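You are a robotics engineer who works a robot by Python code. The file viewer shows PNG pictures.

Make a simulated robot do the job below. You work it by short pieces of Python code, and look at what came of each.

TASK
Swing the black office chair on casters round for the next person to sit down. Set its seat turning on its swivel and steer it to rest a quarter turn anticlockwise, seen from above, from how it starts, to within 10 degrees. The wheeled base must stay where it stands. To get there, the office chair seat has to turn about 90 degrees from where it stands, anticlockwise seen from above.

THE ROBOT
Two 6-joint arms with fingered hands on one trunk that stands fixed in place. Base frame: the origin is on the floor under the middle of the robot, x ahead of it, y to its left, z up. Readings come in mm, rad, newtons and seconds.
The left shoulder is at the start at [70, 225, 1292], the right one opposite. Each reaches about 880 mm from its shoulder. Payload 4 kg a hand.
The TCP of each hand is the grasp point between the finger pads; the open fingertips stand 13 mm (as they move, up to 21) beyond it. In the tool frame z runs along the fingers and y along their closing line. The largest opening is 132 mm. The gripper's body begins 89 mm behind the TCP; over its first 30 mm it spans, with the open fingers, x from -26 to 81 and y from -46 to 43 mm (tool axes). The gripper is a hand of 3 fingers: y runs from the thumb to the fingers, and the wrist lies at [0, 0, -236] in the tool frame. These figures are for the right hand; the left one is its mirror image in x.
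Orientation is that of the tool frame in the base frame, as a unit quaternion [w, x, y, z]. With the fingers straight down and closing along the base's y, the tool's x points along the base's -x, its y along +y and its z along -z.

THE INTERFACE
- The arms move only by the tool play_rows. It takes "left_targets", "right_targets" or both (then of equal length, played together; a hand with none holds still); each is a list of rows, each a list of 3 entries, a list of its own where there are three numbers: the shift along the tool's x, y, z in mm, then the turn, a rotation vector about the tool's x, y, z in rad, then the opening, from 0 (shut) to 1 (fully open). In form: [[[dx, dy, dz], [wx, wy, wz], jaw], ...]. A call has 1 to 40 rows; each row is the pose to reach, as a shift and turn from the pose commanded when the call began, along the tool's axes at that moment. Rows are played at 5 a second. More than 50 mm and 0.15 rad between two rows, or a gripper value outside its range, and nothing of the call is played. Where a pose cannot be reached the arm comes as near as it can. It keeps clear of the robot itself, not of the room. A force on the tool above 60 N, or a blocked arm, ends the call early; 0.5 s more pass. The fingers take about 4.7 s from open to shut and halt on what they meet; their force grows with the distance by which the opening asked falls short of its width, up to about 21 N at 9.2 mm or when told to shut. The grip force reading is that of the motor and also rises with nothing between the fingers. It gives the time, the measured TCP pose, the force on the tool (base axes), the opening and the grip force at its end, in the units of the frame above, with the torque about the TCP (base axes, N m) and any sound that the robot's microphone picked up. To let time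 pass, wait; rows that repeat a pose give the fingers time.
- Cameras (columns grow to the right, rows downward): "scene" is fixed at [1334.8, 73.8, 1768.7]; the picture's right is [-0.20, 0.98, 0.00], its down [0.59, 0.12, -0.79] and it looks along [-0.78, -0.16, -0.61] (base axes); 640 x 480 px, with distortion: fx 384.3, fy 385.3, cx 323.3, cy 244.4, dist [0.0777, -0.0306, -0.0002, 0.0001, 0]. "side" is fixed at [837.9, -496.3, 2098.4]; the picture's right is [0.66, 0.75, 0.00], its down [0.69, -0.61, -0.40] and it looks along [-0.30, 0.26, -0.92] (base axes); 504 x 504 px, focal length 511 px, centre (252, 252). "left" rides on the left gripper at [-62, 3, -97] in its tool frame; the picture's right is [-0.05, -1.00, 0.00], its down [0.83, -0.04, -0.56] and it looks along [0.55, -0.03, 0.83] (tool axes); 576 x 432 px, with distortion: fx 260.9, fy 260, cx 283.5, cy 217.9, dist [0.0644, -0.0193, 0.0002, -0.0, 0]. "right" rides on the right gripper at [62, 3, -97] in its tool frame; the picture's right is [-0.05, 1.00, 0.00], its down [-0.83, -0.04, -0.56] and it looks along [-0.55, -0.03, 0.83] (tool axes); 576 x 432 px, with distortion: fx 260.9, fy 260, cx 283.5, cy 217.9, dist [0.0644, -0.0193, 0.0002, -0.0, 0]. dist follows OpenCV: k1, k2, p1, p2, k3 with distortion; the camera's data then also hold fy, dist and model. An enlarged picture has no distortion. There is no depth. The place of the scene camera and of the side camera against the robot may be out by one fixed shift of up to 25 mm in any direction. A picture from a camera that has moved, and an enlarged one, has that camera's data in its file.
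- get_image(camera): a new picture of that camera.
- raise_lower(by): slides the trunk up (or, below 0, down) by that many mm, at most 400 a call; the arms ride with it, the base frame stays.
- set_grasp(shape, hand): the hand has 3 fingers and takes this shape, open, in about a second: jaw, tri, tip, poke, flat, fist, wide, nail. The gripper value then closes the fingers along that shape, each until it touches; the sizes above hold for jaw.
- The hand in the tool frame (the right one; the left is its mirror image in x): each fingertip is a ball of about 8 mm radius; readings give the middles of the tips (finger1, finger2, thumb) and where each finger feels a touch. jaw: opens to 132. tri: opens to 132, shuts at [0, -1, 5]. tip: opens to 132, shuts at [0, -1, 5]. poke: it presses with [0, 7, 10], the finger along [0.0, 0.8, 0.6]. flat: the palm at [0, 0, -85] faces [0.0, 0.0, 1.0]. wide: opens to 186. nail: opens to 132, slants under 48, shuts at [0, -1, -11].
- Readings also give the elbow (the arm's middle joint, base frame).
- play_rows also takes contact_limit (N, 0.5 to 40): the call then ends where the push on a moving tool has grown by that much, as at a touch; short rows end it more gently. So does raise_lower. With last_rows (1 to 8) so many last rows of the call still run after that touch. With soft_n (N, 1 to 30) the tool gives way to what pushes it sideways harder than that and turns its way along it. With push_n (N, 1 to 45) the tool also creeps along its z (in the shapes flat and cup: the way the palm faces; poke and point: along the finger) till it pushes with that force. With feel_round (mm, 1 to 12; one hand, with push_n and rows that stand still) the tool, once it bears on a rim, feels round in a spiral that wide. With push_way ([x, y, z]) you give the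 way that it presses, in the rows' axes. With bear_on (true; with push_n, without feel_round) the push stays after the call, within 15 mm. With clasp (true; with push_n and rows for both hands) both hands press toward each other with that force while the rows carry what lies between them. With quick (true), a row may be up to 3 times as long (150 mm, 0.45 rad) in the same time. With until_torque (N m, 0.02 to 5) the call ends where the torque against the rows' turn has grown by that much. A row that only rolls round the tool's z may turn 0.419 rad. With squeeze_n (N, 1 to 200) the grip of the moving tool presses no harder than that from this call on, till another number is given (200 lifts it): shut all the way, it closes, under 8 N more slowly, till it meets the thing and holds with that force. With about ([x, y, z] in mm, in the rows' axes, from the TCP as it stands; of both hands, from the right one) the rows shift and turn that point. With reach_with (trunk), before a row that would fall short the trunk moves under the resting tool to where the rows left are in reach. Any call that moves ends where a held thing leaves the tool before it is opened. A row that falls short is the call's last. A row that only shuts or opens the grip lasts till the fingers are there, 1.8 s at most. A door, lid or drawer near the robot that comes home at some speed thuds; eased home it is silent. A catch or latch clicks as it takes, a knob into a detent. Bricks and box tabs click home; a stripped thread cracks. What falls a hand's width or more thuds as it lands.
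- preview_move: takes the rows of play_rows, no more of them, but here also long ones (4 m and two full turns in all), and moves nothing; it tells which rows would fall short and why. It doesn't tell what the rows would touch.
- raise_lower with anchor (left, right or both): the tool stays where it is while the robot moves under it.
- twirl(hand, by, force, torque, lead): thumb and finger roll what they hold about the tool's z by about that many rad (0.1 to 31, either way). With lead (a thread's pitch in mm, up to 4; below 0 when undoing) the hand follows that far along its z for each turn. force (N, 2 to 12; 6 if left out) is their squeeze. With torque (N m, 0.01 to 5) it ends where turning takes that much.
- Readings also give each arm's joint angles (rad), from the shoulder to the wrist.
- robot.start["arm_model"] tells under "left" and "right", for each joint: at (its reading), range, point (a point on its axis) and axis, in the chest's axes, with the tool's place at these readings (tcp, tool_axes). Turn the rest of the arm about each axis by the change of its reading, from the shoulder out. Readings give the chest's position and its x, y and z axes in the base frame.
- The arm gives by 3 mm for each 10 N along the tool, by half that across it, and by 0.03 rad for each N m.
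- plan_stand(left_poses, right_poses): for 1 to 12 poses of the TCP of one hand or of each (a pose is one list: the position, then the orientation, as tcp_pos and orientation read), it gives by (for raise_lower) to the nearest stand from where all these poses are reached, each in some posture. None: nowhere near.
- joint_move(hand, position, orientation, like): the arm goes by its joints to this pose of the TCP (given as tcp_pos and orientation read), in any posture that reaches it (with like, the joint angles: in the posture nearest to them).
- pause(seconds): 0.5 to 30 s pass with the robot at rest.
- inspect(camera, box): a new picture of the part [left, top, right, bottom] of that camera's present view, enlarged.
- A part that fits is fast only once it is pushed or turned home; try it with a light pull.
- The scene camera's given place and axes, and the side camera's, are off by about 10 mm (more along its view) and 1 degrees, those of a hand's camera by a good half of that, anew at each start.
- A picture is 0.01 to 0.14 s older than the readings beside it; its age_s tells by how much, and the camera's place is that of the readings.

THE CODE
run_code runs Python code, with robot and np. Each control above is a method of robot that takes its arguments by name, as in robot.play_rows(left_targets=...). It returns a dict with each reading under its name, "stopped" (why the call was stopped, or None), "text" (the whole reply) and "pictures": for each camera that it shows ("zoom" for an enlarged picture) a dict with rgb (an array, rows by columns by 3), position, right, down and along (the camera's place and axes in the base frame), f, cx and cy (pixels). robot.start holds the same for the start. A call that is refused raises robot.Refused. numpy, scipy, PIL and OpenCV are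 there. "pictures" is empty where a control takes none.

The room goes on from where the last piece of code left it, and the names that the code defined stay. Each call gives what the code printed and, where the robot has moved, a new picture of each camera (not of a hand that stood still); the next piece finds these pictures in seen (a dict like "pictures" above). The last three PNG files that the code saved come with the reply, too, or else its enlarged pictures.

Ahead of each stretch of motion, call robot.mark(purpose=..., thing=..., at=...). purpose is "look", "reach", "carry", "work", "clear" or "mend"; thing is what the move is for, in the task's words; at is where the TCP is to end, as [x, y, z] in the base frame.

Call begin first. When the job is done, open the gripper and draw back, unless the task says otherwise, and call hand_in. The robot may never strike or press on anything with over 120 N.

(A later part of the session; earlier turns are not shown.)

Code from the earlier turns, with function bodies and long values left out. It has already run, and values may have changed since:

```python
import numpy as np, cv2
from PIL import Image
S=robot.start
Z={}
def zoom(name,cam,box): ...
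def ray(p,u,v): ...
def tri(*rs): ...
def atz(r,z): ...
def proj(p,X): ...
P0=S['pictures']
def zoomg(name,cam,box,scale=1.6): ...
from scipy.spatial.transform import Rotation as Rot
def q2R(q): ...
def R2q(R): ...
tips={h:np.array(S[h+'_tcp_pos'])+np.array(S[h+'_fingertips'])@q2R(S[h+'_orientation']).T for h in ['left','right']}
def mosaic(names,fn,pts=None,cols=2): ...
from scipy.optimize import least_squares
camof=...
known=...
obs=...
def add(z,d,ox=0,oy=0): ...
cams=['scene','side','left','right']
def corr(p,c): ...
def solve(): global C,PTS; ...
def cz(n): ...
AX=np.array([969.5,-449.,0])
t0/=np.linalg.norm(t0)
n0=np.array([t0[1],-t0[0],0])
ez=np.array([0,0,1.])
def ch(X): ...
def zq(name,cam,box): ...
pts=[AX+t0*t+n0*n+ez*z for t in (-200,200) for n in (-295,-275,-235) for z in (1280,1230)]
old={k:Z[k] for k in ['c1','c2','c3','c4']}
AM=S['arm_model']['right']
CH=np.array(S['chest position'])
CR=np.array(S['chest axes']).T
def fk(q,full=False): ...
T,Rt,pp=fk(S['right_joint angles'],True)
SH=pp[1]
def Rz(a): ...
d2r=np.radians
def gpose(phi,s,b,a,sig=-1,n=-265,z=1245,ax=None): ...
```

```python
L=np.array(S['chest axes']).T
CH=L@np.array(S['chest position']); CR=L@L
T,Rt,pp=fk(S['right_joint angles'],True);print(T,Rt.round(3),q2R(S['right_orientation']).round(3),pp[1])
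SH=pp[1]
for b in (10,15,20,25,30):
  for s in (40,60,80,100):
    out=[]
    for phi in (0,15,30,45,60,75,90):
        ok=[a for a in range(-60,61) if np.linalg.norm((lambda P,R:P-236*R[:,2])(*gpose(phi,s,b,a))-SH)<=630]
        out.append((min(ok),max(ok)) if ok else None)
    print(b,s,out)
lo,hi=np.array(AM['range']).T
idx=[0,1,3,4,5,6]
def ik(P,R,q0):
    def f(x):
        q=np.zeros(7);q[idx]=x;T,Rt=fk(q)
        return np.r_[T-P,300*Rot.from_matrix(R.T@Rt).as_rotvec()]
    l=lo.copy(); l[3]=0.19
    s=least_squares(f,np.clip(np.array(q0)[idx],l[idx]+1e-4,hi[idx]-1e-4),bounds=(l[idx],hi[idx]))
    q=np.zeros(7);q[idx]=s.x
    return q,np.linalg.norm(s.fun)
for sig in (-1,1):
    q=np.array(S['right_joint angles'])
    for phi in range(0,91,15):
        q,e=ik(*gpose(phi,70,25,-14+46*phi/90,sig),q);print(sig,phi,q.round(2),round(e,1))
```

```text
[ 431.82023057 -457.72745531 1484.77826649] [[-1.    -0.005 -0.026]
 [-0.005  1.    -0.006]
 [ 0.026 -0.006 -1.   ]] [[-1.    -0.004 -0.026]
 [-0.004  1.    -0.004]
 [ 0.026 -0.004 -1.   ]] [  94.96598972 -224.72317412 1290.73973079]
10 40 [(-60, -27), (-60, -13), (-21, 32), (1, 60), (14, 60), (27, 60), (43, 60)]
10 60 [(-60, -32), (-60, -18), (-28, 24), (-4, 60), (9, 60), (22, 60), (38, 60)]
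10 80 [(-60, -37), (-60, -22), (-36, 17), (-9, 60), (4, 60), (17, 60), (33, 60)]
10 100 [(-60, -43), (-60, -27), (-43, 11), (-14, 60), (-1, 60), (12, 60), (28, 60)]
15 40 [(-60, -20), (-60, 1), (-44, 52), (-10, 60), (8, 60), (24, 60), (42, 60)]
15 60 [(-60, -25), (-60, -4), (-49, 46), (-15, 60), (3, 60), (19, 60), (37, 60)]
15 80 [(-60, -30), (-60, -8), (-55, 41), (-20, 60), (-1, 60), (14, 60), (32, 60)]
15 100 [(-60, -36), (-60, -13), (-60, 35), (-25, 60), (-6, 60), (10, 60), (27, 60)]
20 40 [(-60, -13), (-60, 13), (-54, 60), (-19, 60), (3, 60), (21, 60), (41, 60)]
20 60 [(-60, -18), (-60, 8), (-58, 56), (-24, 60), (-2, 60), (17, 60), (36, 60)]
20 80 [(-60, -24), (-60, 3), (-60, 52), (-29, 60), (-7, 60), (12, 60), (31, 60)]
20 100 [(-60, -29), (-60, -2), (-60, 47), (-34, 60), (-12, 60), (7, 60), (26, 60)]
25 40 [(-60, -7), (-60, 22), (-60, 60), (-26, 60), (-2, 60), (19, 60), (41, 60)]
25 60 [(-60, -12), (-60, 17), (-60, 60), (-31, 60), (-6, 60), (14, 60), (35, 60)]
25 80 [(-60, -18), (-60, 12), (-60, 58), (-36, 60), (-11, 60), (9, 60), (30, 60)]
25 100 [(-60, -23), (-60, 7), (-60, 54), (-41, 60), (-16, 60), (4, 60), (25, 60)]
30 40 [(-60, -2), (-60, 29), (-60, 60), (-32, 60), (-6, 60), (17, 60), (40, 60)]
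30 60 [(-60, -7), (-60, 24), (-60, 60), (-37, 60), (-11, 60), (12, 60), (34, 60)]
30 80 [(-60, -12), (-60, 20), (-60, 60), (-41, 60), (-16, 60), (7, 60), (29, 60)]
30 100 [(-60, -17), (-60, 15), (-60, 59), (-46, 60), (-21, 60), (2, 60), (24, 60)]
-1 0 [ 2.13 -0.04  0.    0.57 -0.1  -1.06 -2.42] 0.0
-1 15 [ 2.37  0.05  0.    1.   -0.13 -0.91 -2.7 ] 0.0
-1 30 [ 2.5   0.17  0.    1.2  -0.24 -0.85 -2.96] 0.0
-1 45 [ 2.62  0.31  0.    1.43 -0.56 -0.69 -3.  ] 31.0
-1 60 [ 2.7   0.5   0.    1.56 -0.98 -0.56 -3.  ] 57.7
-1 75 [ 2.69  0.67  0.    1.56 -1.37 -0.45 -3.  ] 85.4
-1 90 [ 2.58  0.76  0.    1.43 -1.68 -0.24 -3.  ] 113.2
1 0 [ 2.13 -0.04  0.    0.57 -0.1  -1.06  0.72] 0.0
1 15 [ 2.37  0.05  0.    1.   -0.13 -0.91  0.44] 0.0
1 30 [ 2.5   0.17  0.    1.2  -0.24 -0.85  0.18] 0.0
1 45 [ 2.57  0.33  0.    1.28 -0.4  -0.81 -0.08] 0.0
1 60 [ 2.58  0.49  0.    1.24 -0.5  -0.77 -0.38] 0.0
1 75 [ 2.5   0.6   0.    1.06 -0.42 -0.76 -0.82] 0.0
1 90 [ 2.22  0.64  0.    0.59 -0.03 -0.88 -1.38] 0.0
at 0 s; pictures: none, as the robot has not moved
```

```python
from scipy.spatial.transform import Slerp
SG,BG,A0,A1=135,27,-32,18
def G(phi,**k): return gpose(phi,SG,BG,A0+(A1-A0)*phi/90,1,**k)
q=np.array([2.13,-.04,0,.57,-.1,-1.06,.72])
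for phi in list(range(0,91,15))+[96]:
    P,R=G(phi);q,e=ik(P,R,q);print(phi,P.round(0),q.round(2),round(e,1),round(np.linalg.norm(P-236*R[:,2]-SH)))
print(robot.plan_stand(right_poses=[list(G(p)[0])+R2q(G(p)[1]) for p in (0,15,30,45,60,75,90,95)])['text'])
def rows(P0_,R0_,poses,jaws):
    return [[[float(v) for v in R0_.T@(P-P0_)],[float(v) for v in Rot.from_matrix(R0_.T@R).as_rotvec()],float(j)] for (P,R),j in zip(poses,jaws)]
def ease(N,ramp=0.25):
    u=(np.arange(N)+.5)/N; v=np.minimum(1,np.minimum(u,1-u)/ramp); v=np.sin(v*np.pi/2); return np.cumsum(v)/v.sum()
Ps=np.array(S['right_tcp_pos']);Rs=q2R(S['right_orientation'])
Pg,Rg=G(0); Ppre=Pg-75*Rg[:,2]
c1=Ps+np.array([120,90,-30]); c2=Ppre-110*Rg[:,2]
sl=Slerp([0,1],Rot.from_matrix([Rs,Rg]))
path=[((1-u)**3*Ps+3*u*(1-u)**2*c1+3*u*u*(1-u)*c2+u**3*Ppre, sl(min(u,1)).as_matrix()) for u in ease(23)]
hand=np.array([[12,74,13],[-12,74,13],[0,-75,13],[81,3,-89],[81,16,-89],[-28,46,-85],[28,46,-85],[-28,-46,-85],[28,-46,-85],[-28,0,-85],[28,0,-85]])
def clear(P,R,phi=0):
    X=(P+hand@R.T-AX)@Rz(d2r(phi)); c=np.stack([X@t0,X@n0,X[:,2]],1)
    d=np.maximum(0,np.maximum(np.array([-213,-296,850])-c,c-np.array([213,-235,1287])))
    return np.linalg.norm(d,axis=1).round(0)
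q=np.array(S['right_joint angles'])
for P,R in path:
    q,e=ik(P,R,q);print(P.round(0),q.round(2),round(e,1),clear(P,R).min())
for phi in (0,45,90): print(clear(*G(phi),phi))
rw=rows(Ps,Rs,path,[1]*len(path))
print(robot.preview_move(right_targets=rw+rows(Ps,Rs,[G(p) for p in range(0,96,10)],[1]*10))['text'])
```

```text
0 [ 858. -173. 1245.] [ 2.12 -0.03  0.    0.64  0.21 -0.77  0.51] 0.0 626
15 [ 790. -212. 1245.] [ 2.36  0.06  0.    1.04  0.26 -0.73  0.16] 0.0 585
30 [ 735. -266. 1245.] [ 2.5   0.18  0.    1.24  0.15 -0.76 -0.11] 0.0 556
45 [ 696. -333. 1245.] [ 2.59  0.34  0.    1.32 -0.04 -0.81 -0.33] 0.0 542
60 [ 675. -408. 1245.] [ 2.63  0.51  0.    1.29 -0.2  -0.87 -0.59] 0.0 548
75 [ 674. -486. 1245.] [ 2.58  0.63  0.    1.12 -0.24 -0.94 -0.94] 0.0 574
90 [ 694. -561. 1245.] [ 2.35  0.68  0.    0.72 -0.04 -1.1  -1.39] 0.0 621
96 [ 707. -589. 1245.] [ 2.01  0.67  0.    0.19  0.21 -1.35 -1.55] 1.2 644
by: None
[ 434. -456. 1483.] [ 2.97  0.45  0.    0.91 -0.48 -2.01 -1.86] 4.9 245.0
[ 442. -450. 1481.] [ 2.97  0.44  0.    0.92 -0.46 -1.99 -1.8 ] 1.4 239.0
[ 454. -441. 1478.] [ 2.95  0.43  0.    0.91 -0.41 -1.97 -1.71] 0.0 229.0
[ 471. -427. 1473.] [ 2.91  0.42  0.    0.89 -0.35 -1.95 -1.61] 0.0 217.0
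[ 491. -412. 1467.] [ 2.87  0.4   0.    0.87 -0.28 -1.92 -1.48] 0.0 207.0
[ 513. -394. 1460.] [ 2.83  0.38  0.    0.86 -0.2  -1.88 -1.35] 0.0 197.0
[ 536. -376. 1453.] [ 2.79  0.36  0.    0.85 -0.14 -1.83 -1.23] 0.0 175.0
[ 559. -358. 1445.] [ 2.76  0.34  0.    0.85 -0.07 -1.77 -1.1 ] 0.0 155.0
[ 582. -339. 1436.] [ 2.73  0.32  0.    0.86 -0.01 -1.7  -0.98] 0.0 138.0
[ 605. -321. 1427.] [ 2.7   0.29  0.    0.87  0.04 -1.62 -0.86] 0.0 128.0
[ 628. -303. 1418.] [ 2.67  0.27  0.    0.88  0.09 -1.54 -0.74] 0.0 120.0
[ 650. -285. 1408.] [ 2.64  0.24  0.    0.89  0.13 -1.46 -0.63] 0.0 112.0
[ 672. -268. 1397.] [ 2.62  0.21  0.    0.91  0.17 -1.37 -0.52] 0.0 105.0
[ 694. -252. 1386.] [ 2.59  0.18  0.    0.92  0.21 -1.28 -0.4 ] 0.0 98.0
[ 714. -238. 1375.] [ 2.56  0.15  0.    0.93  0.24 -1.2  -0.29] 0.0 91.0
[ 734. -224. 1363.] [ 2.53  0.12  0.    0.94  0.26 -1.11 -0.18] 0.0 85.0
[ 752. -212. 1352.] [ 2.5   0.09  0.    0.95  0.27 -1.02 -0.06] 0.0 80.0
[ 769. -202. 1339.] [ 2.47  0.06  0.    0.95  0.28 -0.94  0.06] 0.0 73.0
[ 784. -194. 1327.] [ 2.45  0.04  0.    0.96  0.27 -0.87  0.19] 0.0 61.0
[ 795. -189. 1317.] [ 2.42  0.02  0.    0.96  0.26 -0.8   0.3 ] 0.0 50.0
[ 803. -186. 1309.] [ 2.41  0.    0.    0.96  0.25 -0.76  0.39] 0.0 42.0
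[ 808. -185. 1303.] [ 2.39 -0.01  0.    0.96  0.23 -0.73  0.45] 0.0 37.0
[ 810. -185. 1302.] [ 2.39 -0.01  0.    0.96  0.23 -0.72  0.47] 0.0 36.0
[38. 44. 31. 68. 71. 30. 56. 36. 52.  9. 36.]
[41. 42. 30. 48. 53. 51. 57. 48. 52. 31. 37.]
[43. 40. 30. 29. 32. 59. 43. 53. 43. 39. 22.]
right hand would fall short: row 24 (row 24: the arm is stretched; short by 12.0 mm and 0.0 rad; another posture of the arm reaches the last pose; with reach_with the robot looks for a place from which the rows are in reach)
right fingertips at the last pose, as now bent (base frame): [[731.0, -501.0, 1273.0], [746.0, -519.0, 1280.0], [652.0, -611.0, 1210.0]]
at 0 s; pictures: scene, side
```

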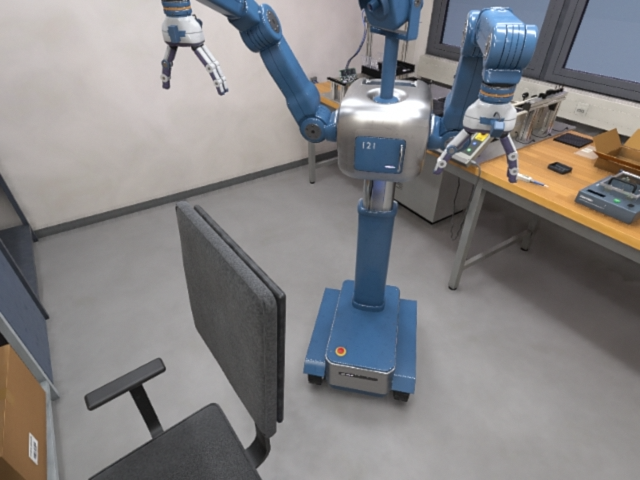

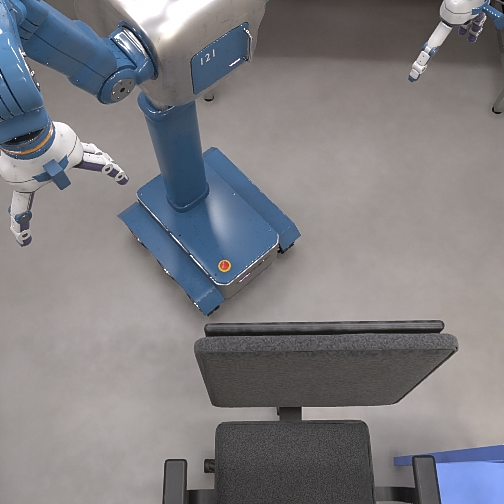

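```python
def wd(P,R): return round(np.linalg.norm(P-236*R[:,2]-SH))
for s,b,a in [(135,27,-32),(135,32,-32),(120,30,-30),(110,30,-30),(100,30,-30),(110,33,-30),(100,33,-28),(90,30,-28)]:
    P,R=gpose(0,s,b,a,1)
    pa=path[:20]+[(P-d*R[:,2],R) for d in (75,50,25,10,0,0)]
    print(s,b,a,wd(P,R),clear(P,R).min(),robot.preview_move(right_targets=rows(Ps,Rs,pa,[1]*len(pa)))['text'][:130].replace('\n',' | '), robot.plan_stand(right_poses=[list(P)+R2q(R)])['text'])
for s,b,a,phi in [(135,27,18,90),(135,27,18,92),(135,27,18,94),(110,30,20,90),(110,30,24,90),(110,30,28,90),(100,30,24,90),(100,30,28,90),(110,33,24,90),(110,33,28,90)]:
    P,R=gpose(phi,s,b,a,1)
    pa=path[:20]+[gpose(p,s,b,-30+(a+30)*p/phi,1) for p in (15,30,45,60,70,80,85,phi,phi)]
    print(s,b,a,phi,wd(P,R),clear(P,R,phi).min(),robot.preview_move(right_targets=rows(Ps,Rs,pa,[1]*len(pa)))['text'][:130].replace('\n',' | '), robot.plan_stand(right_poses=[list(P)+R2q(R)])['text'])
```

```text
135 27 -32 626 9.0 right hand would fall short: row 25, 26 (row 25: joint 3 at its end (1 is at the shoulder); short by 11.0 mm and 0.0 rad; no clear by: None
135 32 -32 614 7.0 every row is in reach | right fingertips at the last pose, as now bent (base frame): [[911.0, -203.0, 1288.0], [903.0, -223.0, 1278. by: None
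120 30 -30 613 10.0 every row is in reach | right fingertips at the last pose, as now bent (base frame): [[903.0, -216.0, 1286.0], [894.0, -235.0, 1275. by: None
110 30 -30 606 10.0 every row is in reach | right fingertips at the last pose, as now bent (base frame): [[896.0, -223.0, 1286.0], [887.0, -243.0, 1275. by: None
100 30 -30 600 10.0 every row is in reach | right fingertips at the last pose, as now bent (base frame): [[890.0, -231.0, 1286.0], [881.0, -251.0, 1275. by: None
110 33 -30 598 8.0 every row is in reach | right fingertips at the last pose, as now bent (base frame): [[895.0, -222.0, 1289.0], [886.0, -242.0, 1279. by: None
100 33 -28 596 10.0 every row is in reach | right fingertips at the last pose, as now bent (base frame): [[888.0, -230.0, 1289.0], [879.0, -250.0, 1279. by: None
90 30 -28 597 12.0 every row is in reach | right fingertips at the last pose, as now bent (base frame): [[883.0, -239.0, 1285.0], [874.0, -258.0, 1276. by: None
135 27 18 90 621 22.0 every row is in reach | right fingertips at the last pose, as now bent (base frame): [[731.0, -501.0, 1273.0], [746.0, -519.0, 1280. by: None
135 27 18 92 633 22.0 right hand would fall short: row 28, 29 (row 28: the arm is stretched; short by 10.0 mm and 0.017 rad; no clear posture reaches th by: None
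135 27 18 94 645 22.0 right hand would fall short: row 28, 29 (row 28: the arm is stretched; short by 26.0 mm and 0.07 rad; no clear posture reaches the by: None
110 30 20 90 635 9.0 right hand would fall short: row 28, 29 (row 28: the arm is stretched; short by 13.0 mm and 0.035 rad; no clear posture reaches th by: None
110 30 24 90 619 7.0 every row is in reach | right fingertips at the last pose, as now bent (base frame): [[750.0, -519.0, 1276.0], [764.0, -537.0, 1285. by: None
110 30 28 90 603 10.0 every row is in reach | right fingertips at the last pose, as now bent (base frame): [[751.0, -519.0, 1276.0], [763.0, -537.0, 1285. by: None
100 30 24 90 629 1.0 right hand would fall short: row 28, 29 (row 28: the arm is stretched; short by 5.0 mm and 0.017 rad; no clear posture reaches the by: None
100 30 28 90 613 0.0 every row is in reach | right fingertips at the last pose, as now bent (base frame): [[759.0, -526.0, 1276.0], [771.0, -544.0, 1285. by: None
110 33 24 90 617 7.0 every row is in reach | right fingertips at the last pose, as now bent (base frame): [[749.0, -520.0, 1280.0], [762.0, -539.0, 1288. by: None
110 33 28 90 602 10.0 every row is in reach | right fingertips at the last pose, as now bent (base frame): [[750.0, -520.0, 1279.0], [762.0, -539.0, 1289. by: None
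at 0 s; pictures: scene, side
```

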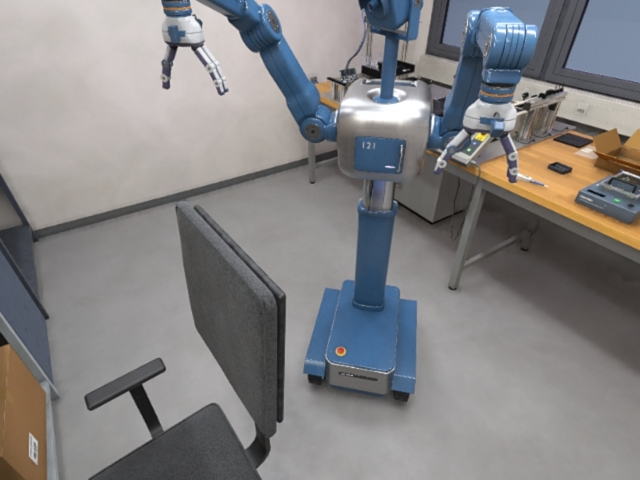

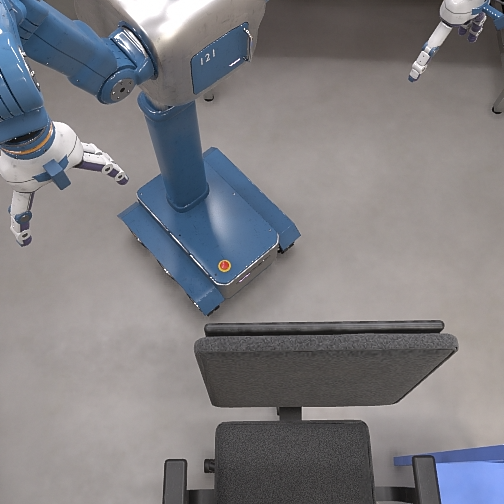

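```python
SG,BG,A0,A1=130,30,-34,22
def G(phi,**k): return gpose(phi,SG,BG,A0+(A1-A0)*phi/90,1,n=-265.5,z=1243,**k)
def clear(P,R,phi=0):
    X=(P+hand@R.T-AX)@Rz(d2r(phi)); c=np.stack([X@t0,X@n0,X[:,2]],1)
    ds=[np.linalg.norm(np.maximum(0,np.maximum(np.array(l)-c,c-np.array(h))),axis=1) for l,h in [([-213,-280,850],[213,-235,1287]),([-200,-296,850],[200,-275,1266])]]
    return np.min(ds,0).round(0)
for phi in (0,10,45,80,90): print(phi,wd(*G(phi)),clear(*G(phi),phi))
Pg,Rg=G(0); Ppre=Pg-75*Rg[:,2]
c1=Ps+np.array([120,90,-30]); c2=Ppre-110*Rg[:,2]
sl=Slerp([0,1],Rot.from_matrix([Rs,Rg]))
path=[((1-u)**3*Ps+3*u*(1-u)**2*c1+3*u*u*(1-u)*c2+u**3*Ppre, sl(min(u,1)).as_matrix()) for u in ease(23)]
print([clear(*p).min() for p in path])
rw=rows(Ps,Rs,path,[1]*len(path))
tx=robot.preview_move(right_targets=rw+rows(Ps,Rs,[G(0)]+[G(p) for p in range(0,91,10)],[1]*11))['text'];print(tx)
if tx.startswith('every row'):
    robot.mark(purpose='reach',thing='black office chair, top of its back',at=[float(v) for v in Pg])
    r=robot.play_rows(right_targets=rw);print(r['text'])
    print(Ppre,R2q(Rg),Rot.from_matrix(Rg.T@q2R(r['right_orientation'])).as_rotvec())
```

```text
0 611 [36. 42. 29. 74. 74. 26. 54. 37. 60. 13. 42.]
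10 583 [37. 42. 29. 71. 71. 33. 55. 41. 62. 19. 44.]
45 530 [39. 41. 28. 52. 52. 50. 55. 56. 61. 37. 43.]
80 574 [41. 38. 28. 27. 27. 56. 43. 63. 50. 45. 30.]
90 607 [42. 37. 28. 27. 27. 56. 38. 62. 45. 45. 25.]
[np.float64(255.0), np.float64(249.0), np.float64(239.0), np.float64(227.0), np.float64(216.0), np.float64(202.0), np.float64(180.0), np.float64(161.0), np.float64(145.0), np.float64(135.0), np.float64(127.0), np.float64(121.0), np.float64(115.0), np.float64(107.0), np.float64(99.0), np.float64(92.0), np.float64(83.0), np.float64(71.0), np.float64(59.0), np.float64(48.0), np.float64(40.0), np.float64(35.0), np.float64(34.0)]
every row is in reach
right fingertips at the last pose, as now bent (base frame): [[734.0, -506.0, 1274.0], [748.0, -524.0, 1282.0], [657.0, -613.0, 1204.0]]
time: 5.1
left_tcp_pos: [547.8, 225.0, 1377.6]
left_orientation: [-0.002, 0.0, 1.0, 0.0]
left_force: [-0.9, 0.4, 0.9]
left_ft_torque: [0.0, 0.01, -0.02]
left_opening: 131.9
left_gripper_force: 0.1
left_shape: jaw
left_fingertips: [[-10.9, 73.4, 4.5], [13.0, 74.0, 4.9], [-0.3, -75.6, 4.2]]
left_joint angles: [2.82, 0.0, 0.0, 1.232, 0.0, -1.571, 1.571]
left_elbow: [201.5, 224.6, 1587.4]
right_tcp_pos: [803.1, -188.2, 1297.9]
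right_orientation: [0.109, 0.809, 0.453, 0.358]
right_force: [-0.6, 0.6, -0.1]
right_ft_torque: [-0.03, 0.04, -0.03]
right_opening: 131.7
right_gripper_force: 0.2
right_shape: jaw
right_fingertips: [[12.2, 74.3, 5.2], [-11.8, 73.5, 4.8], [0.4, -75.8, 4.2]]
right_joint angles: [2.452, -0.003, 0.0, 1.11, 0.272, -0.583, 0.386]
right_elbow: [300.3, -223.1, 1521.4]
right joints allow a turn about the tool's z of: [2.618, -3.316]
trunk travel left (down, up): [-825.0, 15.0]
chest position: [24.9, 0.4, 1291.9]
chest axes: [[0.9998, -0.0001, -0.0189], [0.0001, 1.0, -0.0001], [0.0189, 0.0001, 0.9998]]
[ 802.97668797 -188.25179806 1296.84756989] [np.float64(0.10779563365945921), np.float64(0.8087717838011377), np.float64(0.45262788357474326), np.float64(0.3597169749980257)] [-7.69091487e-05 -3.95202956e-03 -1.63216487e-03]
at 5 s; pictures: scene, right, side
```

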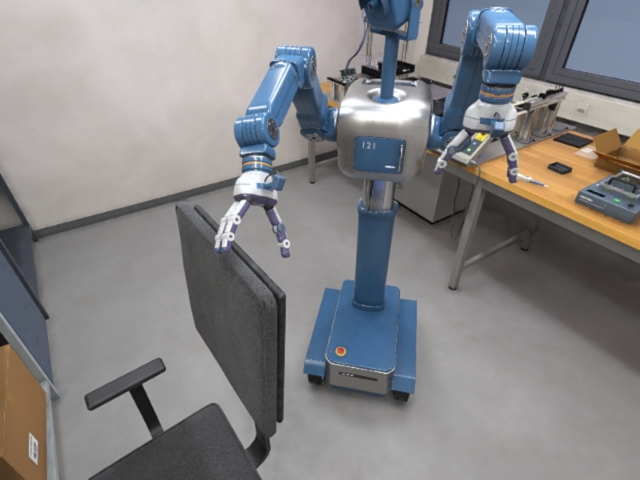

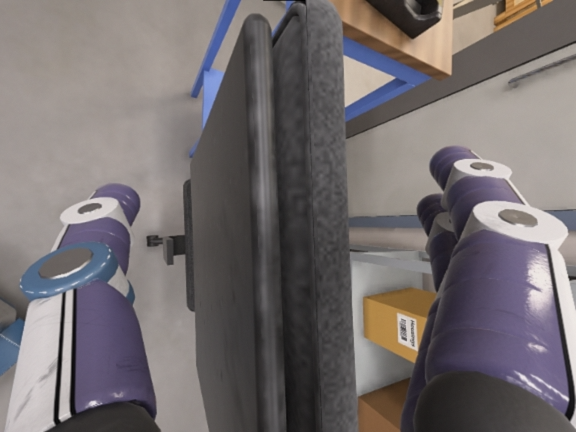

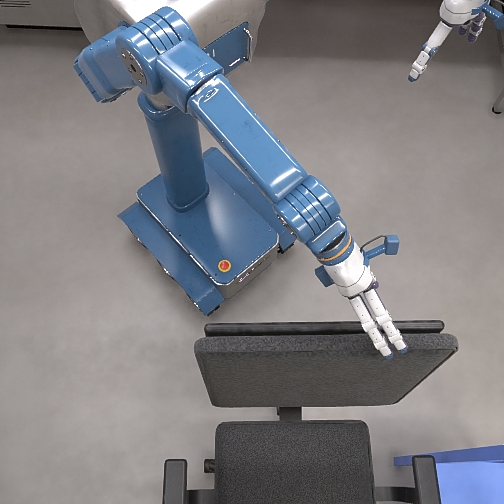

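```python
Pc,Rc=Ppre.copy(),Rg.copy()
P1=dict(seen)
def cw(t,n,z,phi=0,ax=None): return (AX if ax is None else ax)+Rz(d2r(phi))@(t*t0+n*n0)+z*ez
def overlay(p,cam,phi,fn,sc=2):
    p=corr(p,C[cam]); a=cv2.resize(p['rgb'],None,fx=sc,fy=sc,interpolation=cv2.INTER_CUBIC)
    def dots(X,col):
        X=np.array(X); m=((X-p['position'])@p['along'])/np.linalg.norm(X-p['position'],axis=1)>0.55
        if not m.any(): return
        for u,v in proj(p,X[m]): cv2.circle(a,(int(round(u*sc)),int(round(v*sc))),2,col,-1)
    dots([cw(t,-287,1259,phi) for t in np.linspace(-193,193,21)],(255,0,0))
    dots([cw(t,-245,1283,phi) for t in np.linspace(-200,200,21)],(0,255,0))
    dots([cw(t,-272,1281,phi) for t in np.linspace(-200,200,21)],(255,255,0))
    dots([cw(s*t,n,663,phi) for s in(-1,1) for t in (297,346) for n in (-99,122)],(255,0,255))
    dots([AX+Rz(d2r(72*k))@np.array([725.5-AX[0],-594.4-AX[1],70]) for k in range(5)],(0,255,255))
    Image.fromarray(a).save(fn)
overlay(seen['right'],'right',0,'o1.png')
```

```text
at 5 s; pictures: o1.png
```

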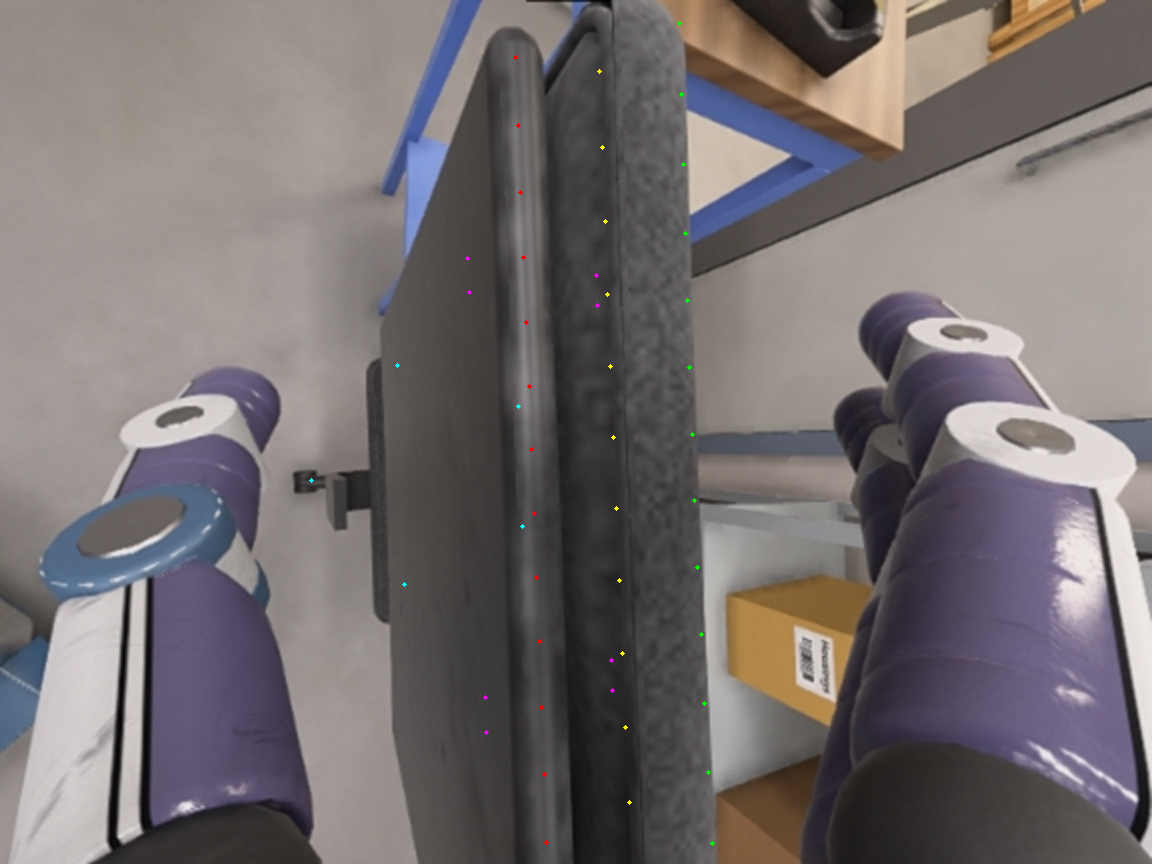

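```python
def rep(r):
    for k in ['stopped','time','right_tcp_pos','right_force','right_ft_torque','right_opening','right_gripper_force','right_fingertips','right_joint angles']: print(k,r.get(k))
    print([l for l in r['text'].split('\n') if not l.startswith(('left_','right_tcp','right_or','right_ft','right_op','right_gr','right_sh','right_fingertips','right_joint','right_elb','chest','time'))])
def go(poses,jaws,**k):
    global Pc,Rc
    r=robot.play_rows(right_targets=rows(Pc,Rc,poses,jaws),**k)
    if r['stopped']: Pc,Rc=np.array(r['right_tcp_pos']),q2R(r['right_orientation'])
    else: Pc,Rc=poses[-1]
    rep(r); return r
us=ease(7,0.35)
r=go([(Ppre+(Pg-Ppre)*u,Rg) for u in us],np.linspace(0.97,0.76,7))
if not r['stopped'] and np.linalg.norm(r['right_force'])<4:
    r=go([(Pg,Rg)]*2,[0,0],squeeze_n=10)
```

```text
stopped None
time 7.8
right_tcp_pos [852.1, -176.7, 1245.6]
right_force [0.8, -1.3, 1.0]
right_ft_torque [-0.05, 0.04, 0.04]
right_opening 99.2
right_gripper_force 0.2
right_fingertips [[12.5, 57.3, 4.9], [-11.8, 59.0, 4.5], [0.8, -58.9, 4.2]]
right_joint angles [2.203, -0.021, 0.0, 0.822, 0.264, -0.621, 0.414]
['right_force: [0.8, -1.3, 1.0]', 'right_touch: [-, [-12.2, 54.9, -29.9], -]', "right joints allow a turn about the tool's z of: [2.443, -3.491]", 'trunk travel left (down, up): [-825.0, 15.0]']
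stopped None
time 9.8
right_tcp_pos [850.6, -179.5, 1245.7]
right_force [3.1, -5.1, 8.4]
right_ft_torque [-0.02, 0.07, 0.03]
right_opening 82.0
right_gripper_force 9.6
right_fingertips [[12.0, 51.8, 5.1], [-11.6, 50.2, 5.9], [-0.7, -42.8, 4.9]]
right_joint angles [2.206, -0.017, 0.0, 0.822, 0.264, -0.628, 0.412]
['right_force: [3.1, -5.1, 8.4]', 'right_mean force: [2.03, -2.91, 4.06]', 'right_touch: [[13.0, 45.8, 2.5], [-12.6, 52.5, -30.6], [-2.0, -35.7, 7.2]]', "right joints allow a turn about the tool's z of: [2.443, -3.491]", 'trunk travel left (down, up): [-825.0, 15.0]']
at 10 s; pictures: scene, right, side
```

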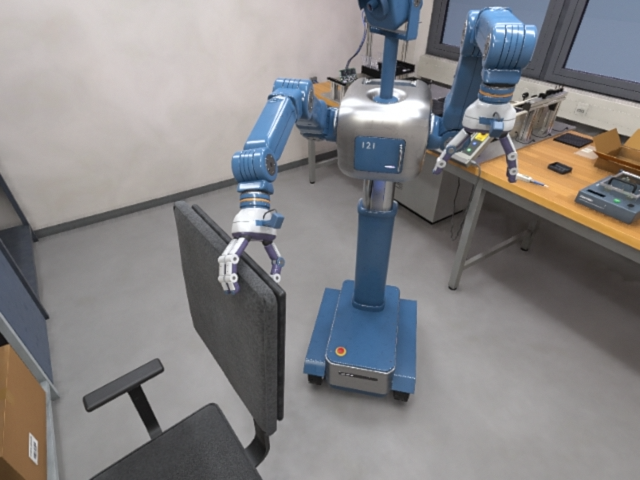

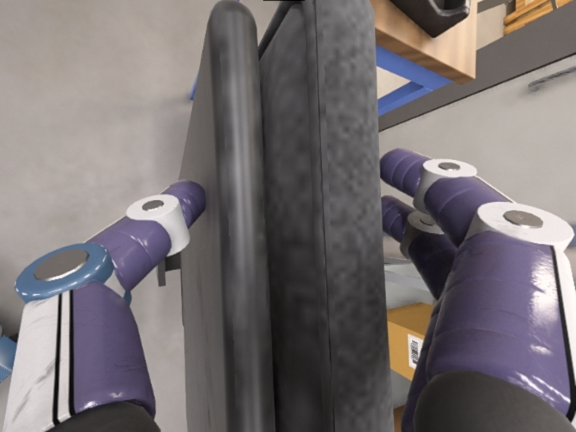

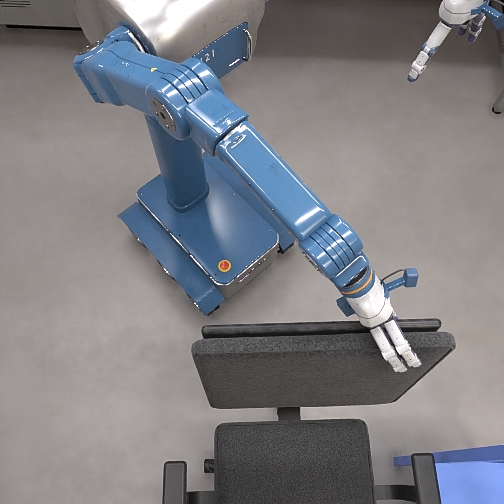

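```python
def touches(r,phi):
    P=np.array(r['right_tcp_pos']);R=q2R(r['right_orientation'])
    for t in r.get('right_touch',[]):
        if isinstance(t,(list,np.ndarray)) and len(t)==3:
            X=(P+R@np.array(t,float)-AX)@Rz(d2r(phi)); print('touch',np.array([X@t0,X@n0,X[2]]).round(1))
    F=np.array(r['right_force'])@Rz(d2r(phi)); print('F t,n,z',np.array([F@t0,F@n0,F[2]]).round(1))
print(r.get('right_touch')); touches(r,1)
def basecheck(fn='o2.png'):
    zq('z5n','left',[380,0,576,70])
    p=cz('z5n'); a=p['rgb'].copy()
    for u,v in proj(p,np.array([[725.3,-594.3,71.1],[720.1,-597.6,24.6],[749.8,-257.3,34.6]])): cv2.circle(a,(int(round(u)),int(round(v))),3,(255,0,0),-1)
    b=Z['z5']['rgb'].copy()
    for u,v in proj(cz('z5'),np.array([[725.3,-594.3,71.1],[720.1,-597.6,24.6],[749.8,-257.3,34.6]])): cv2.circle(b,(int(round(u)),int(round(v))),3,(255,0,0),-1)
    Image.fromarray(cv2.resize(np.vstack([b[:150],a[:150]]),None,fx=2,fy=2)).save(fn)
basecheck()
overlay(seen['side'],'side',1,'o1.png')
```

```text
[[13.0, 45.8, 2.5], [-12.6, 52.5, -30.6], [-2.0, -35.7, 7.2]]
touch [ 142.3 -226.7 1272.8]
touch [ 102.7 -227.9 1287.7]
touch [ 133.1 -291.6 1221.9]
F t,n,z [-1.9  5.6  8.4]
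at 10 s; pictures: o2.png, o1.png
```

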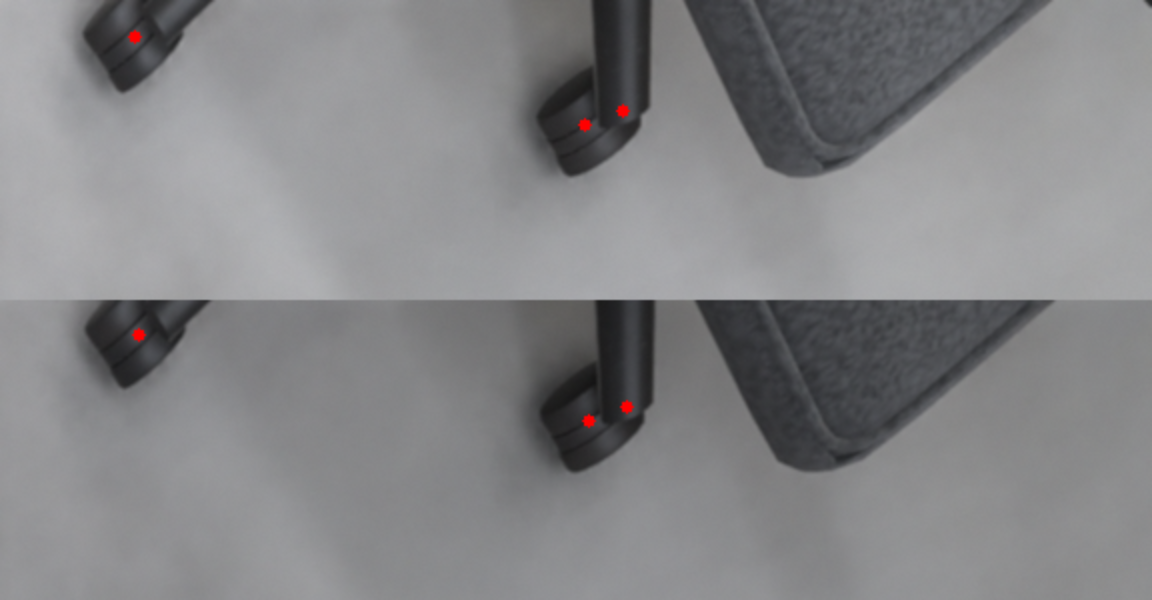

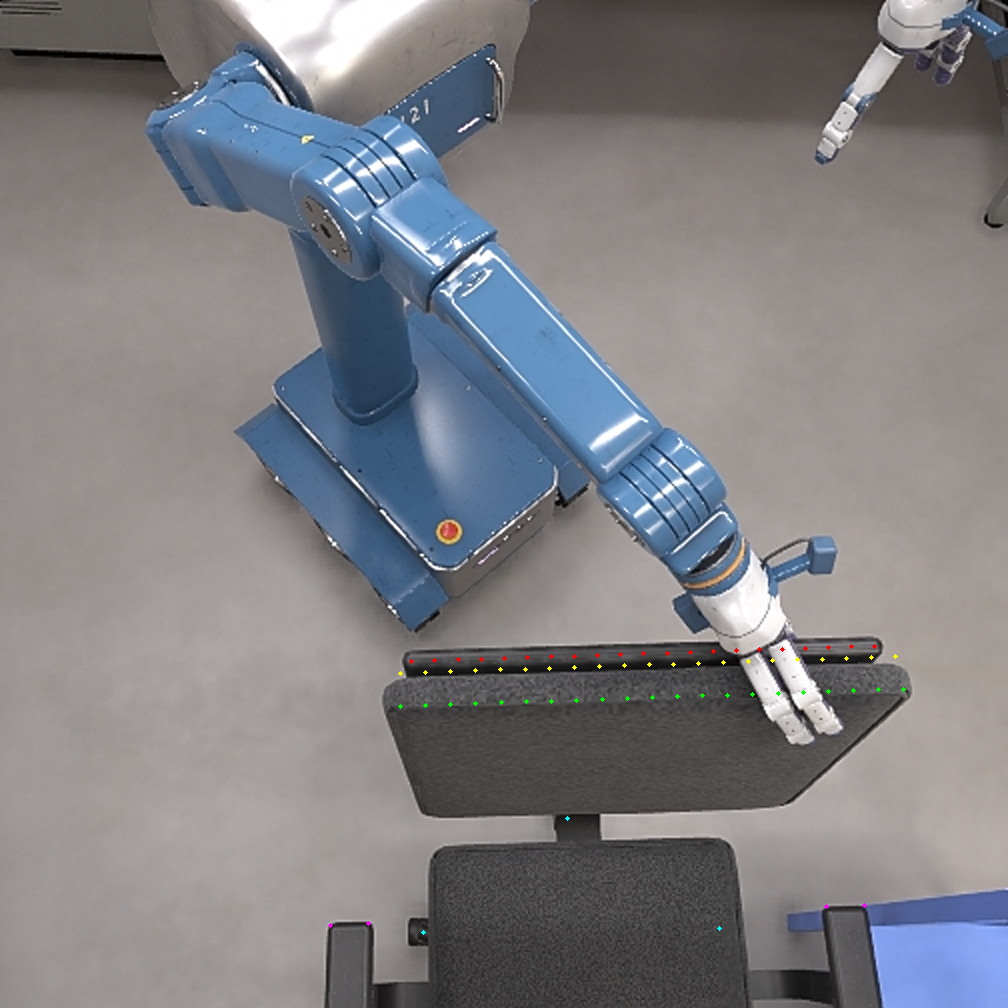

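```python
def G(phi,dn=0,dz=0,**k): return gpose(phi,SG,BG,A0+(A1-A0)*phi/90,1,n=-265.5+dn,z=1243+dz,**k)
robot.mark(purpose='work',thing='office chair seat, turned on its swivel by its back',at=[float(v) for v in G(90,3,1)[0]])
ph=30*ease(17,0.3)
r=go([G(p,3*min(1,p/4),min(1,p/4)) for p in ph],[0]*len(ph))
touches(r,31); basecheck()
overlay(robot.get_image(camera='side')['pictures']['side'],'side',31,'o1.png')
```

```text
stopped None
time 13.5
right_tcp_pos [734.6, -272.7, 1245.7]
right_force [1.6, -3.1, 3.7]
right_ft_torque [0.52, 0.39, -0.3]
right_opening 74.9
right_gripper_force 9.9
right_fingertips [[11.9, 48.9, 4.9], [-12.1, 47.9, 4.9], [0.1, -44.1, 4.7]]
right_joint angles [2.529, 0.204, 0.0, 1.292, 0.159, -0.696, -0.136]
['right_force: [1.6, -3.1, 3.7]', 'right_touch: [[11.8, 43.4, 2.2], [-11.9, 52.4, -23.5], [-1.0, -38.6, 6.5]]', "right joints allow a turn about the tool's z of: [3.142, -2.793]", 'trunk travel left (down, up): [-825.0, 15.0]']
touch [ 144.3 -224.2 1268.1]
touch [ 114.4 -226.  1288.2]
touch [ 134.9 -292.1 1221.1]
F t,n,z [-2.8  2.1  3.7]
at 13 s; pictures: scene, right, side, o2.png, o1.png
```

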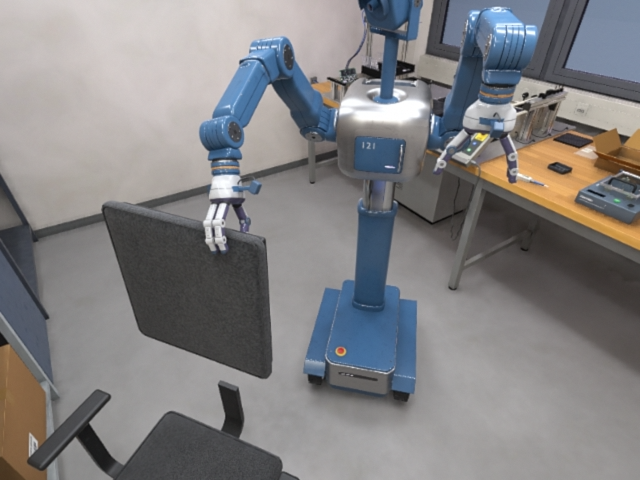

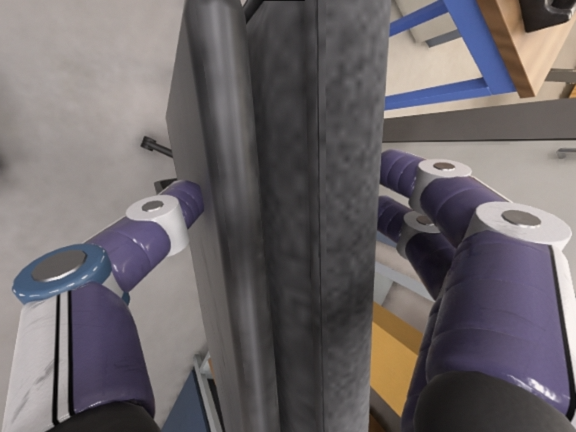

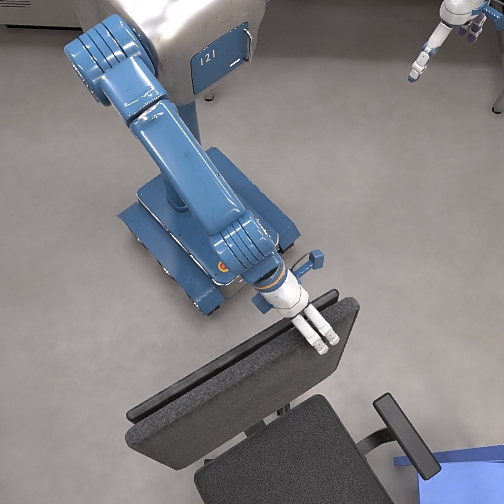

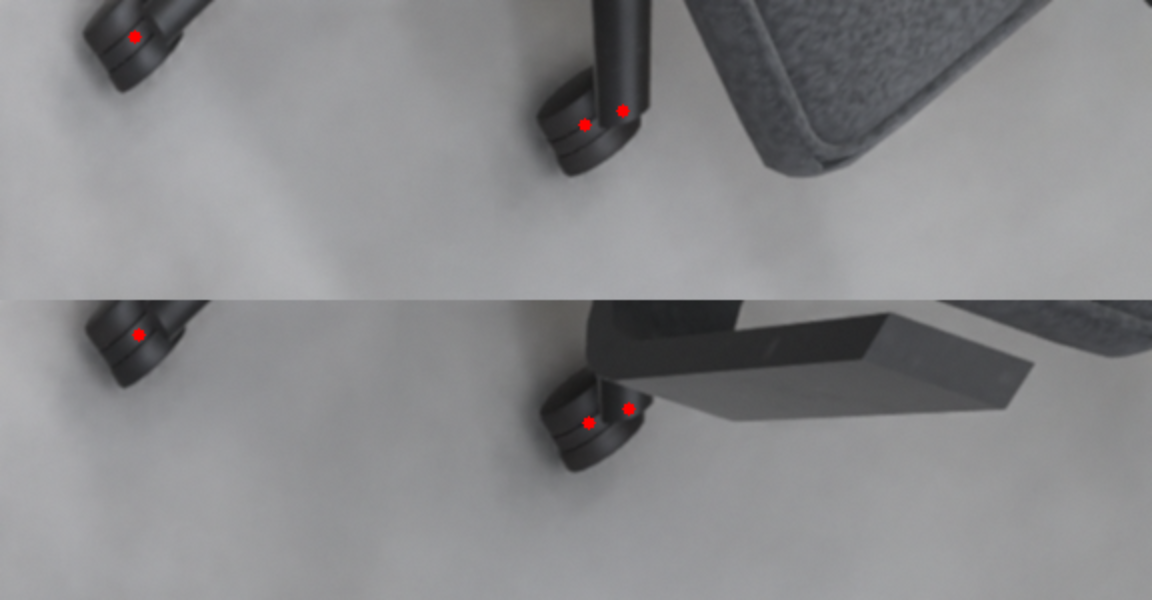

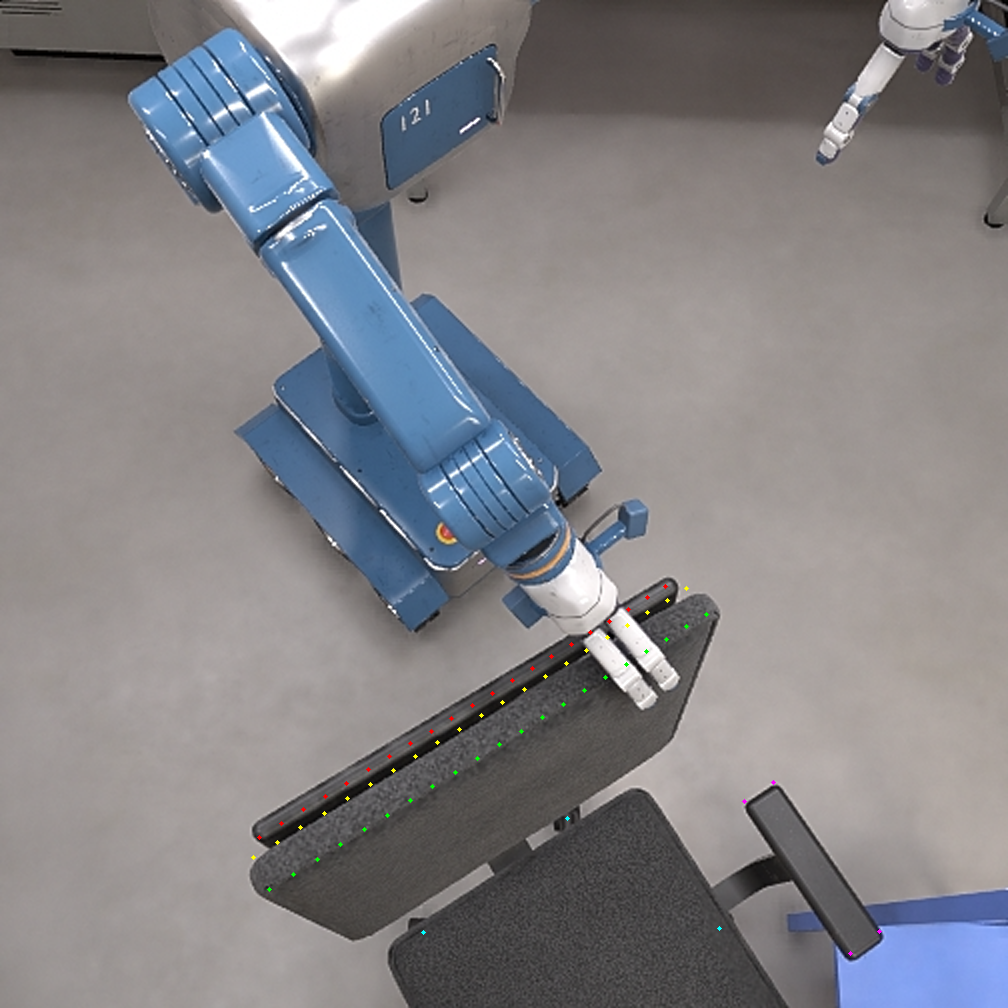

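```python
ph=30+59.5*ease(31,0.25)
r=go([G(p,3+min(1,(p-30)/10),1) for p in ph],[0]*len(ph))
touches(r,90); basecheck()
overlay(robot.get_image(camera='side')['pictures']['side'],'side',90,'o1.png')
overlay(robot.get_image(camera='scene')['pictures']['scene'],'scene',90,'o3.png')
```

```text
stopped None
time 20.1
right_tcp_pos [697.5, -558.3, 1246.1]
right_force [4.4, 0.5, 2.2]
right_ft_torque [0.08, 0.55, -0.33]
right_opening 74.1
right_gripper_force 10.4
right_fingertips [[12.1, 46.6, 5.2], [-11.9, 49.0, 5.3], [0.1, -44.1, 4.7]]
right_joint angles [2.423, 0.702, 0.0, 0.841, -0.073, -0.972, -1.342]
['right_force: [4.4, 0.5, 2.2]', 'right_touch: [[10.9, 51.0, -26.8], [-12.2, 51.8, -16.2], [1.1, -37.1, 6.6]]', "right joints allow a turn about the tool's z of: [4.363, -1.571]", 'trunk travel left (down, up): [-825.0, 15.0]']
touch [ 152.5 -226.3 1289.8]
touch [ 127.2 -225.4 1288.5]
touch [ 133.6 -289.8 1222.1]
F t,n,z [-3.   3.3  2.2]
at 20 s; pictures: scene, right, side, o2.png, o1.png, o3.png
```

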